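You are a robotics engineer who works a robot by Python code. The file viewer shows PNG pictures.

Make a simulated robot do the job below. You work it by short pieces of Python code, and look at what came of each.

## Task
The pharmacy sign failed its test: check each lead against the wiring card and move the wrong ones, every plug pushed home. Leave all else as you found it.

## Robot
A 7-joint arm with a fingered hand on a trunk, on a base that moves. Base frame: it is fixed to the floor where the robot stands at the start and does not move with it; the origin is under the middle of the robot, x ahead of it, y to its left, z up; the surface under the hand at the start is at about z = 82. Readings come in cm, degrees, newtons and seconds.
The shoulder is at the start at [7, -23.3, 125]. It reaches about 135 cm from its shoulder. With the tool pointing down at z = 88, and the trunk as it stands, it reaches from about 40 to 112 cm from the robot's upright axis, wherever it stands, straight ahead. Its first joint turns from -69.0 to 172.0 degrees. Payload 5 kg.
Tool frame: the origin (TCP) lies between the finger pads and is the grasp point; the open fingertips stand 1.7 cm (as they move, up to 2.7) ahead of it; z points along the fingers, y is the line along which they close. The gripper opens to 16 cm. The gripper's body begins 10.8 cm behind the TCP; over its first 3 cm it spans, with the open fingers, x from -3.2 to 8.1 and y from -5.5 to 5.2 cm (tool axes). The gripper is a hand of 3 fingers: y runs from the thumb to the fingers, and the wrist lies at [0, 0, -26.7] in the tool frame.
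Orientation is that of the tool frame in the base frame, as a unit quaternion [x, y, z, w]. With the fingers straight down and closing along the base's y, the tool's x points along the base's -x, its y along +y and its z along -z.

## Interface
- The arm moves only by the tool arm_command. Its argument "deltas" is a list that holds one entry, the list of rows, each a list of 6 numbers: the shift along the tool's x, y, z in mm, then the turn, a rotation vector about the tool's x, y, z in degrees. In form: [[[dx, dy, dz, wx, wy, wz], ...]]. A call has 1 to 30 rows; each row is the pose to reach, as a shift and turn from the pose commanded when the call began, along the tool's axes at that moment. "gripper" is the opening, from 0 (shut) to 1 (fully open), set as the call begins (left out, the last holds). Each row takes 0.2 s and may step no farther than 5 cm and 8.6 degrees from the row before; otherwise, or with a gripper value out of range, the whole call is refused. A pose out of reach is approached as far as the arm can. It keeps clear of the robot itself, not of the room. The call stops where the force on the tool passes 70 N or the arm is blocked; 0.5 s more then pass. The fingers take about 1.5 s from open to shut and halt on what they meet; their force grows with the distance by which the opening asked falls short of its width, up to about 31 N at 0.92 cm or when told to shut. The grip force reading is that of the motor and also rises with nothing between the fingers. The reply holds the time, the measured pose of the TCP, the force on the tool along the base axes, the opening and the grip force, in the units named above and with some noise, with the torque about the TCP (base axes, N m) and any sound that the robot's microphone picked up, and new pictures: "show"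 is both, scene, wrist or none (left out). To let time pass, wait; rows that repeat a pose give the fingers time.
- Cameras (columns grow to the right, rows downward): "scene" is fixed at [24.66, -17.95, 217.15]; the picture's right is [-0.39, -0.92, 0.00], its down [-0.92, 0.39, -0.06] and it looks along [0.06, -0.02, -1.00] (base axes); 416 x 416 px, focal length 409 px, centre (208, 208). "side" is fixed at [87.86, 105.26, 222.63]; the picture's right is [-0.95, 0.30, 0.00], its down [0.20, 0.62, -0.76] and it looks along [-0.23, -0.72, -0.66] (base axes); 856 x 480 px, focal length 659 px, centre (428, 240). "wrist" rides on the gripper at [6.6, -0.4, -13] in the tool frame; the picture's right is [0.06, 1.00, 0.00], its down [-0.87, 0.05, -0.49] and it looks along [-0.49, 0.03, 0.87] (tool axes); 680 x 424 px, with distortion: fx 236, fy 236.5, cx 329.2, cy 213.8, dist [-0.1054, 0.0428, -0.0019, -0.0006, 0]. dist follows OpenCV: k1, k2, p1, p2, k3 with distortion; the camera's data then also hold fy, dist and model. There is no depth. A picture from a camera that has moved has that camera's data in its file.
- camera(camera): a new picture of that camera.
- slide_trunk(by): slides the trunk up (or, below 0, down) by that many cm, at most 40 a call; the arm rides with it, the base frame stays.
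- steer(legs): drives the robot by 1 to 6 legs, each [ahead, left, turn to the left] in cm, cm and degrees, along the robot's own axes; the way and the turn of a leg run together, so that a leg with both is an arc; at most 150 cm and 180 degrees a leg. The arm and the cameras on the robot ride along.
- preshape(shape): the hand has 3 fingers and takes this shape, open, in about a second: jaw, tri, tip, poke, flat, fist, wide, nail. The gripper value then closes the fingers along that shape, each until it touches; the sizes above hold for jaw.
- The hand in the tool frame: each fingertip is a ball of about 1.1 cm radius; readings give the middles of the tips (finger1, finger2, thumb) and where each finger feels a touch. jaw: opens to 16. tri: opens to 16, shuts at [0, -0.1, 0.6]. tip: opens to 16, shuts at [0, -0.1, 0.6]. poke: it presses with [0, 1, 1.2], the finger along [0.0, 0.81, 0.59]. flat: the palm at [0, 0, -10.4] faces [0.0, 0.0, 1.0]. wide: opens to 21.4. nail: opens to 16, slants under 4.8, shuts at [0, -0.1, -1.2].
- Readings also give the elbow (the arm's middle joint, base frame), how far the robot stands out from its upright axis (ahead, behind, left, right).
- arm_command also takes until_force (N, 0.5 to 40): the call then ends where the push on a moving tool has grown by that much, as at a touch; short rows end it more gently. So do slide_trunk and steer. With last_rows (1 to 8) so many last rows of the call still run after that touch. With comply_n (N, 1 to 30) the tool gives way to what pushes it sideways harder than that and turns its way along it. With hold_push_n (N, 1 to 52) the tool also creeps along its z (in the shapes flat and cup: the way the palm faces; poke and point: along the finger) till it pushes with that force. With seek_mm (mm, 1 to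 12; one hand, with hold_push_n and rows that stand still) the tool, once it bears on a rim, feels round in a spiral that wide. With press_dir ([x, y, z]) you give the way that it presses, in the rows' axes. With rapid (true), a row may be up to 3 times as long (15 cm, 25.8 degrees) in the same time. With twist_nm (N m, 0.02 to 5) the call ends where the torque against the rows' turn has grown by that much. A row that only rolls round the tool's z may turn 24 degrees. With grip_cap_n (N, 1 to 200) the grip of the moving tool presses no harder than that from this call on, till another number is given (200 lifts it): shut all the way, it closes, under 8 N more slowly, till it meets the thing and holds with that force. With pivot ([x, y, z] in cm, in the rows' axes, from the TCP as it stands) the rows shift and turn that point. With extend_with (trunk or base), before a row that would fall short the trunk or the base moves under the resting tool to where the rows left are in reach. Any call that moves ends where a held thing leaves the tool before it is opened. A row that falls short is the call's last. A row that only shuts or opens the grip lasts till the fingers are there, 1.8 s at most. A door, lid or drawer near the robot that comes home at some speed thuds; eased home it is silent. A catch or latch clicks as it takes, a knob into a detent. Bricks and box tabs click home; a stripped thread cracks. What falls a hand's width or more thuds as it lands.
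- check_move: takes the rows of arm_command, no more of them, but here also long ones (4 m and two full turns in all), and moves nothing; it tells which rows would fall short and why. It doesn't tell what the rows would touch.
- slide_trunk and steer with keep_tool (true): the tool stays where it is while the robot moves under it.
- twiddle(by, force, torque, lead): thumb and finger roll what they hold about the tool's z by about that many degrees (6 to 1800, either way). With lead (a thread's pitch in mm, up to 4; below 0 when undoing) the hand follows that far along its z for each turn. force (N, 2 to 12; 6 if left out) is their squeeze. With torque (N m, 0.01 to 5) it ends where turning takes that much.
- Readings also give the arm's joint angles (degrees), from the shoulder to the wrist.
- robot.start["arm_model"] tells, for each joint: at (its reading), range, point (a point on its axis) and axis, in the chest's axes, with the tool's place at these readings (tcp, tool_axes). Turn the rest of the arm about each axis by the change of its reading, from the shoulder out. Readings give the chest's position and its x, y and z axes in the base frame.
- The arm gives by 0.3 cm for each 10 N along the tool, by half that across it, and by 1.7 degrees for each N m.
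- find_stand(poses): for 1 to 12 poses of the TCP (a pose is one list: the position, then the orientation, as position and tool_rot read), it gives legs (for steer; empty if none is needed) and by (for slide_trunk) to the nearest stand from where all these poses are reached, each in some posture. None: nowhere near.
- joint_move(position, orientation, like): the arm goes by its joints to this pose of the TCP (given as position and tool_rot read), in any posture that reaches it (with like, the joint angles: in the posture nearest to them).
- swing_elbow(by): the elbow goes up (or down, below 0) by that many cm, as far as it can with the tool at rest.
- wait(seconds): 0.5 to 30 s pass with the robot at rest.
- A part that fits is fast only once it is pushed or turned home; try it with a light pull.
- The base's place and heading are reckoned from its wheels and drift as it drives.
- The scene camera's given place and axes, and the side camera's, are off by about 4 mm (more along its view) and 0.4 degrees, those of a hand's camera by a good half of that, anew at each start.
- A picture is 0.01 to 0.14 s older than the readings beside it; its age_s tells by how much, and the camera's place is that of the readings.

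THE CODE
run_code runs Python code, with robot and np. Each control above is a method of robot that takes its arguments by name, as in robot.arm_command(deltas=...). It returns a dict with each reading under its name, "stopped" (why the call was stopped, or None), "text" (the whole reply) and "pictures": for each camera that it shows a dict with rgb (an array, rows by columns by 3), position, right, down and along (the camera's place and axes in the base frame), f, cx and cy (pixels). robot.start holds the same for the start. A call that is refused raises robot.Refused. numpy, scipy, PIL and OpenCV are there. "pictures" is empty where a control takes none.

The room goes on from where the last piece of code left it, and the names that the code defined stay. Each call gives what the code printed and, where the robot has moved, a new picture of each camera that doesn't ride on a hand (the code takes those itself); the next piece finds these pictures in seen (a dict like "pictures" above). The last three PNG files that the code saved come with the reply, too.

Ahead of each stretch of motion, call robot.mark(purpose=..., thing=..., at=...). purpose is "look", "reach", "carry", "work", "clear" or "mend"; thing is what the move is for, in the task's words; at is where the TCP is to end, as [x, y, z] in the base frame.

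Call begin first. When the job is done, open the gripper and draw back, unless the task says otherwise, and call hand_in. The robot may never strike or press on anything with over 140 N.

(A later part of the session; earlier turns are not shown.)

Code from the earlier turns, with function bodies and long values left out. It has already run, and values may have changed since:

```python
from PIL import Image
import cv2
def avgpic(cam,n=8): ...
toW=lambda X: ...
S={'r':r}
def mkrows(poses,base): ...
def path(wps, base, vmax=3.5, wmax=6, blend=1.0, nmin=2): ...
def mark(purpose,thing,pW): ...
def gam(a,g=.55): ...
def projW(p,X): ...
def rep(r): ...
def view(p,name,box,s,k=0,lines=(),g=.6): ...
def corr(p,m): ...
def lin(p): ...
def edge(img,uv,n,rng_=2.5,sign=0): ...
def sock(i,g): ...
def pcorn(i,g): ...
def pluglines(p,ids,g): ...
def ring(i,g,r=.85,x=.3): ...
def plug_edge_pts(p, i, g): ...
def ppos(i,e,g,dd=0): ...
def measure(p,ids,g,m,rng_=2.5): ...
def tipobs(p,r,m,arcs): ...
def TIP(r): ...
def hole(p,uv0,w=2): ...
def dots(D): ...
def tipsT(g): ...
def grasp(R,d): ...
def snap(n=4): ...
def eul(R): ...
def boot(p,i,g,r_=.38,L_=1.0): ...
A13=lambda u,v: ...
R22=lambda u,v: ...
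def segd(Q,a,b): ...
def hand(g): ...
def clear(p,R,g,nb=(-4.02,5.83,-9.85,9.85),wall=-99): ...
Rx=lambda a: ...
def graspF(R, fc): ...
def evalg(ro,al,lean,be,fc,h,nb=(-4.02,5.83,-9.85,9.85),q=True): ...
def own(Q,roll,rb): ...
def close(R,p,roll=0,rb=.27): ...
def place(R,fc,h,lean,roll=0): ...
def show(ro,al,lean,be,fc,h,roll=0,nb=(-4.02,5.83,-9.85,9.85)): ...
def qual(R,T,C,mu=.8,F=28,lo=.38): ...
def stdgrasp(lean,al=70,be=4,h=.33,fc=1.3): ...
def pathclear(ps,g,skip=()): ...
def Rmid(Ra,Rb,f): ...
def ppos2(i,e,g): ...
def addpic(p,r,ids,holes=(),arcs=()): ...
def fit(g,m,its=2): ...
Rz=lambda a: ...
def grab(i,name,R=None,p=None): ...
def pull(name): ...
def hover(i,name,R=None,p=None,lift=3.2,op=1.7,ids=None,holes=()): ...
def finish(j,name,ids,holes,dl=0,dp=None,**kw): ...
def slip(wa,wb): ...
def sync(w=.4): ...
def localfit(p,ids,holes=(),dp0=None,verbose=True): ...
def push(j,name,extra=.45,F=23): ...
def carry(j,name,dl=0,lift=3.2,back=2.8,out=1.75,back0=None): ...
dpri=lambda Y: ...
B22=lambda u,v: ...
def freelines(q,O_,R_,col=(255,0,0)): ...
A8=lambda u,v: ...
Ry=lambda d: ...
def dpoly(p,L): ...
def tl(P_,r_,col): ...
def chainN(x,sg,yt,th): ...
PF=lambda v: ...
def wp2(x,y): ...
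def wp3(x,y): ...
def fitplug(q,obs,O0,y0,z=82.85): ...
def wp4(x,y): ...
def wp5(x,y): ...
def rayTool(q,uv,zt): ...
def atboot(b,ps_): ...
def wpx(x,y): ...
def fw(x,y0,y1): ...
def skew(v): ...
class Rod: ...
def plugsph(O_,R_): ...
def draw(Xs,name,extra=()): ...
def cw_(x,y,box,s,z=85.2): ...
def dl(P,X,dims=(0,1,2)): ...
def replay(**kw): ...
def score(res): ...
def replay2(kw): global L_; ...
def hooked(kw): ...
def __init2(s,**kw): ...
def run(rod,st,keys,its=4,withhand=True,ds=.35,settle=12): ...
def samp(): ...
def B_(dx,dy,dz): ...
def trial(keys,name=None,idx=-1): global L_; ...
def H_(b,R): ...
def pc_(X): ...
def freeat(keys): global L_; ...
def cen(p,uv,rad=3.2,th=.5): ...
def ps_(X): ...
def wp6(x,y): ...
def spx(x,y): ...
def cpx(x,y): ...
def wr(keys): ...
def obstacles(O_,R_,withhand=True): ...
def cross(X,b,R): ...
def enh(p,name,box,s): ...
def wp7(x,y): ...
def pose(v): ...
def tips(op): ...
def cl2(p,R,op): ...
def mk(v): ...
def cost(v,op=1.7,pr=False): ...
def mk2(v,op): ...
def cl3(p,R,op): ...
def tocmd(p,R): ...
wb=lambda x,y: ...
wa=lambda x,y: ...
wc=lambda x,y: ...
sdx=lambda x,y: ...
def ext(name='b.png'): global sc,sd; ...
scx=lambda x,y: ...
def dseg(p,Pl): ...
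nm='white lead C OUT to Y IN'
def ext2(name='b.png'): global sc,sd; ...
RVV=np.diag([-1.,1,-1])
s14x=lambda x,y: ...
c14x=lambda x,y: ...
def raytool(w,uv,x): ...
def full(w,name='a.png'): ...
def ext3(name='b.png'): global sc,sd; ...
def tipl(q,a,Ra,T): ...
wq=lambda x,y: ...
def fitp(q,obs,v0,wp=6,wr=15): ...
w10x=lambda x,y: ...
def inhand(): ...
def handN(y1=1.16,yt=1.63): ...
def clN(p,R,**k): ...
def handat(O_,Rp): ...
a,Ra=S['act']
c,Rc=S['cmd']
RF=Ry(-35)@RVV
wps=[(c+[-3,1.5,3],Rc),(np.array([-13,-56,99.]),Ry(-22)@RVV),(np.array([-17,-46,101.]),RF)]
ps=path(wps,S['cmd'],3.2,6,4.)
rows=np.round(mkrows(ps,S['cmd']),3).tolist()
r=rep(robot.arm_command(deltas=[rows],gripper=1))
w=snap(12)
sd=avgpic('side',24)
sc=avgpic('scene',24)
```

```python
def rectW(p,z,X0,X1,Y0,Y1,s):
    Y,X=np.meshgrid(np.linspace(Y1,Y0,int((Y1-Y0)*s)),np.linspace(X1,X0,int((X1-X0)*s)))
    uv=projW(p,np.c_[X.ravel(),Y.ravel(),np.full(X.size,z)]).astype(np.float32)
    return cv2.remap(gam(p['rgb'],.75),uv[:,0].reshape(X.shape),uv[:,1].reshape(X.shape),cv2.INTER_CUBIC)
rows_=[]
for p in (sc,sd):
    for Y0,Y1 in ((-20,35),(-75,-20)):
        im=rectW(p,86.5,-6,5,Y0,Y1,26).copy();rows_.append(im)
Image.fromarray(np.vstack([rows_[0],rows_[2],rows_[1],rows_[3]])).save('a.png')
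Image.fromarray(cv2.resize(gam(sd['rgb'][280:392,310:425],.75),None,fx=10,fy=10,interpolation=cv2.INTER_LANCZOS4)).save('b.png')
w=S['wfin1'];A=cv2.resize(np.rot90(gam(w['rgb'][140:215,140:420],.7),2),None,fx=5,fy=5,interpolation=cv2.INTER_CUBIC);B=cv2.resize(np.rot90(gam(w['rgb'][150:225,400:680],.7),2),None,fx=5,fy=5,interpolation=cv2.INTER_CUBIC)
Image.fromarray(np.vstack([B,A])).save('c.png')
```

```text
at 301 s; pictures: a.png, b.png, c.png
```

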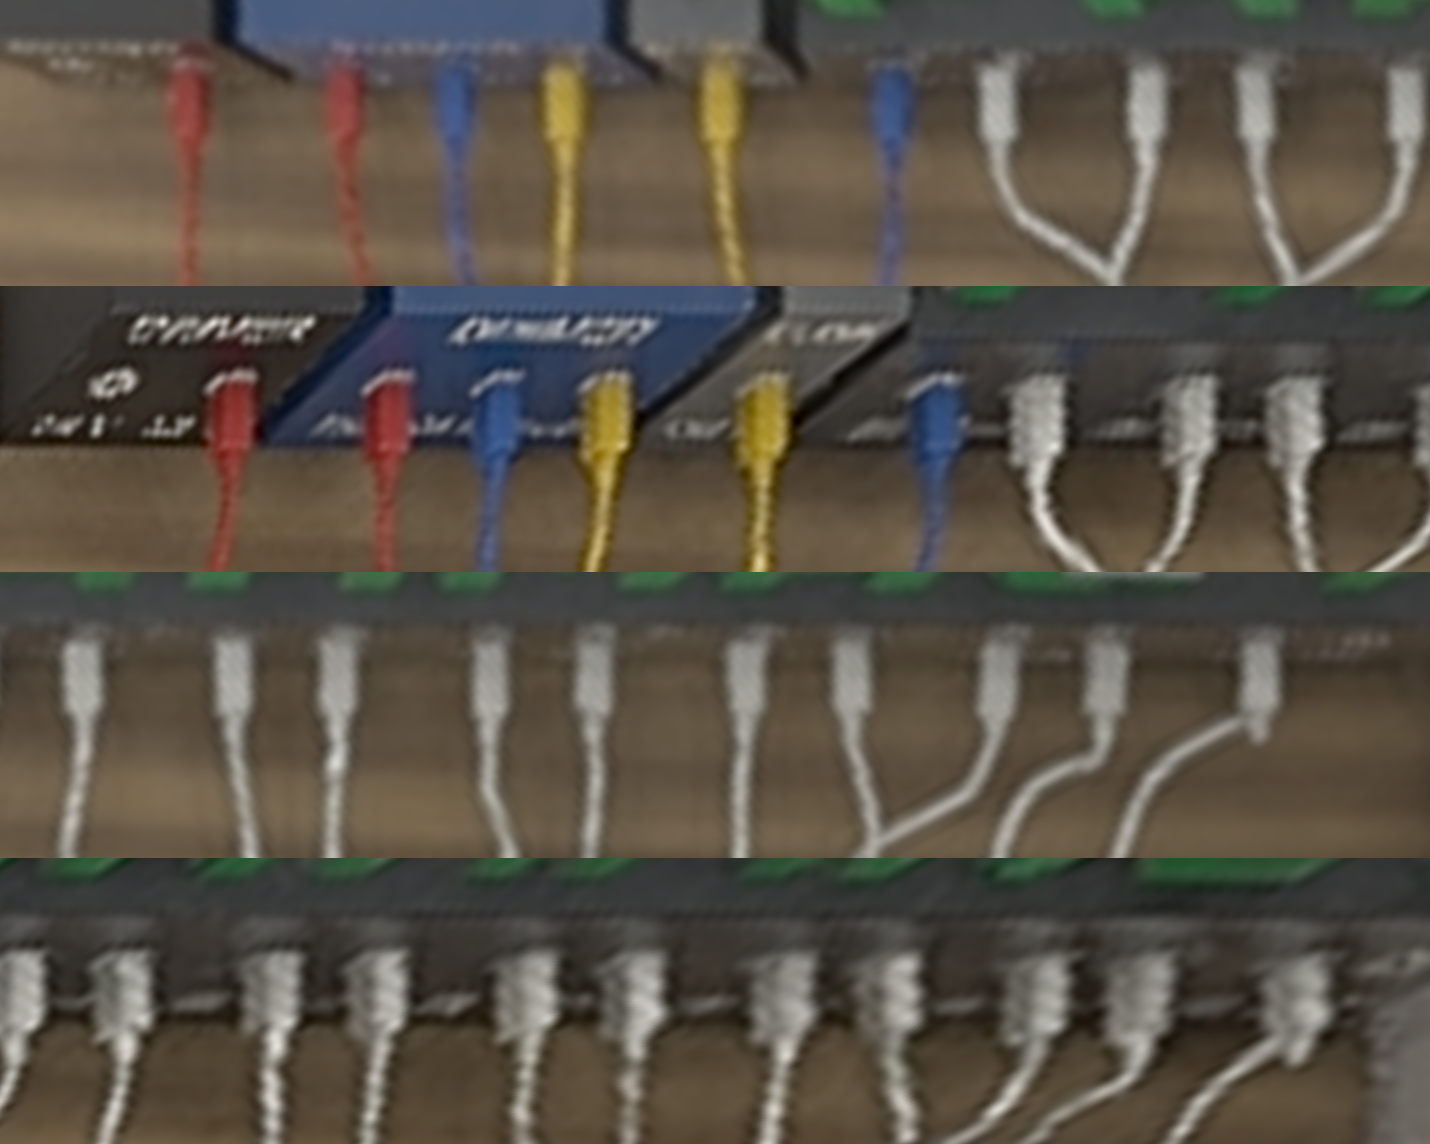

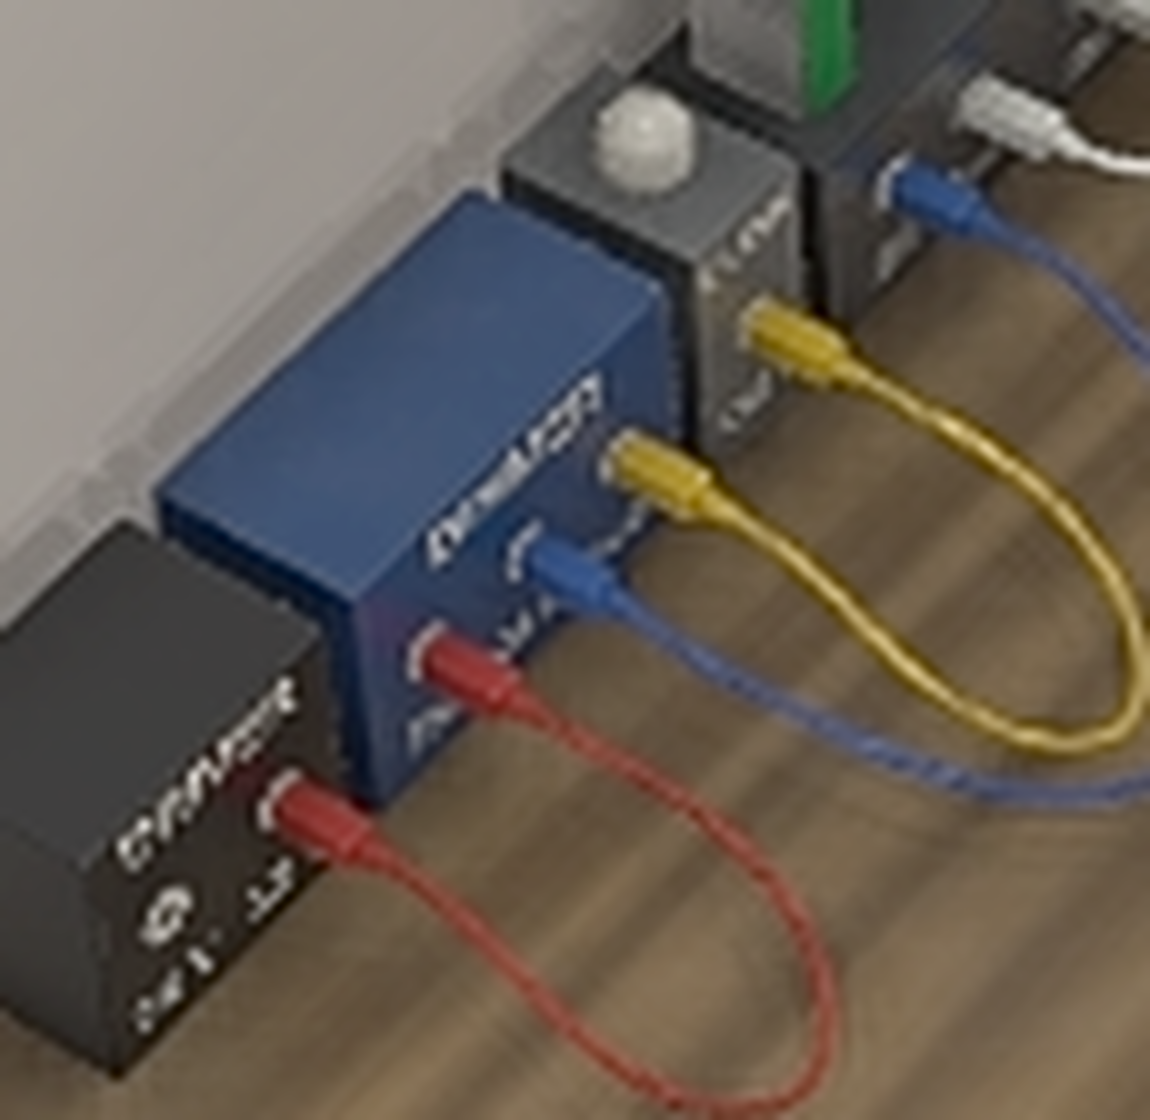

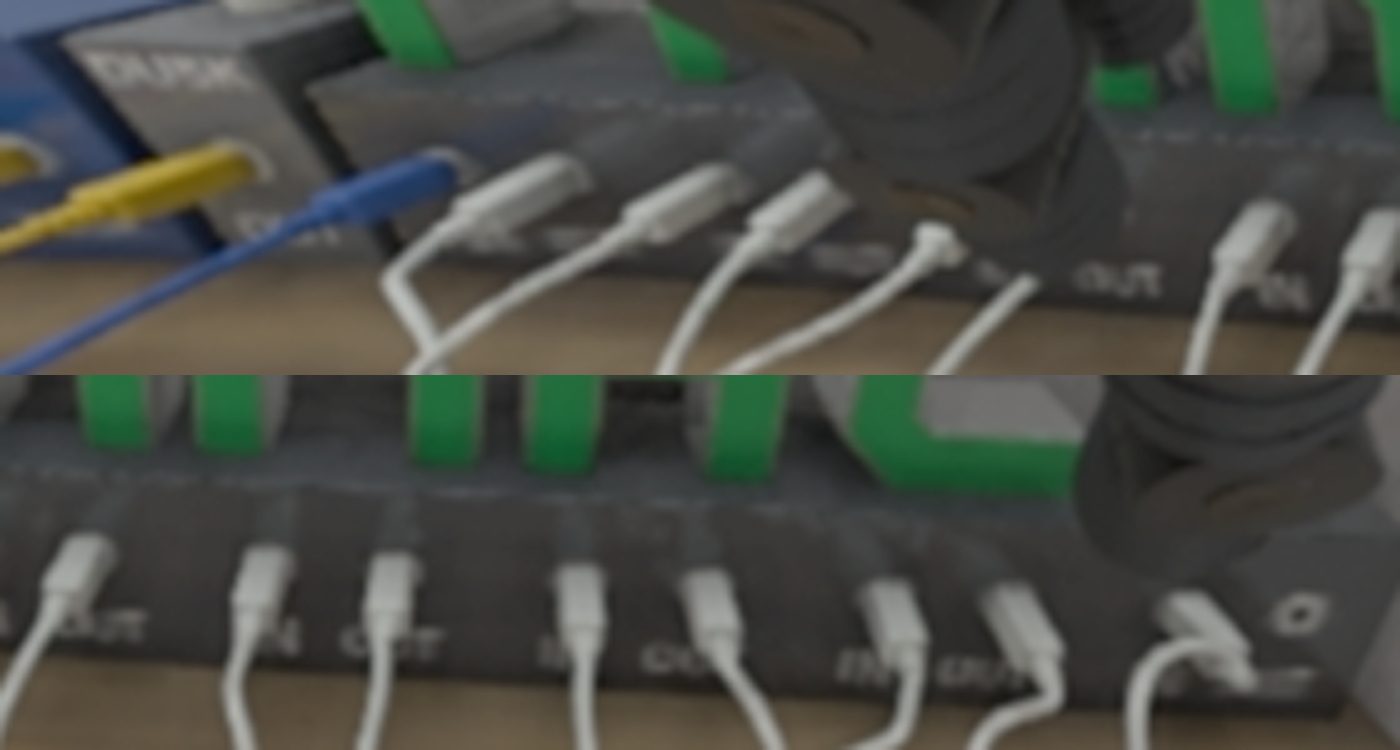

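Request:
hand_in()

```text
Handed in.
```

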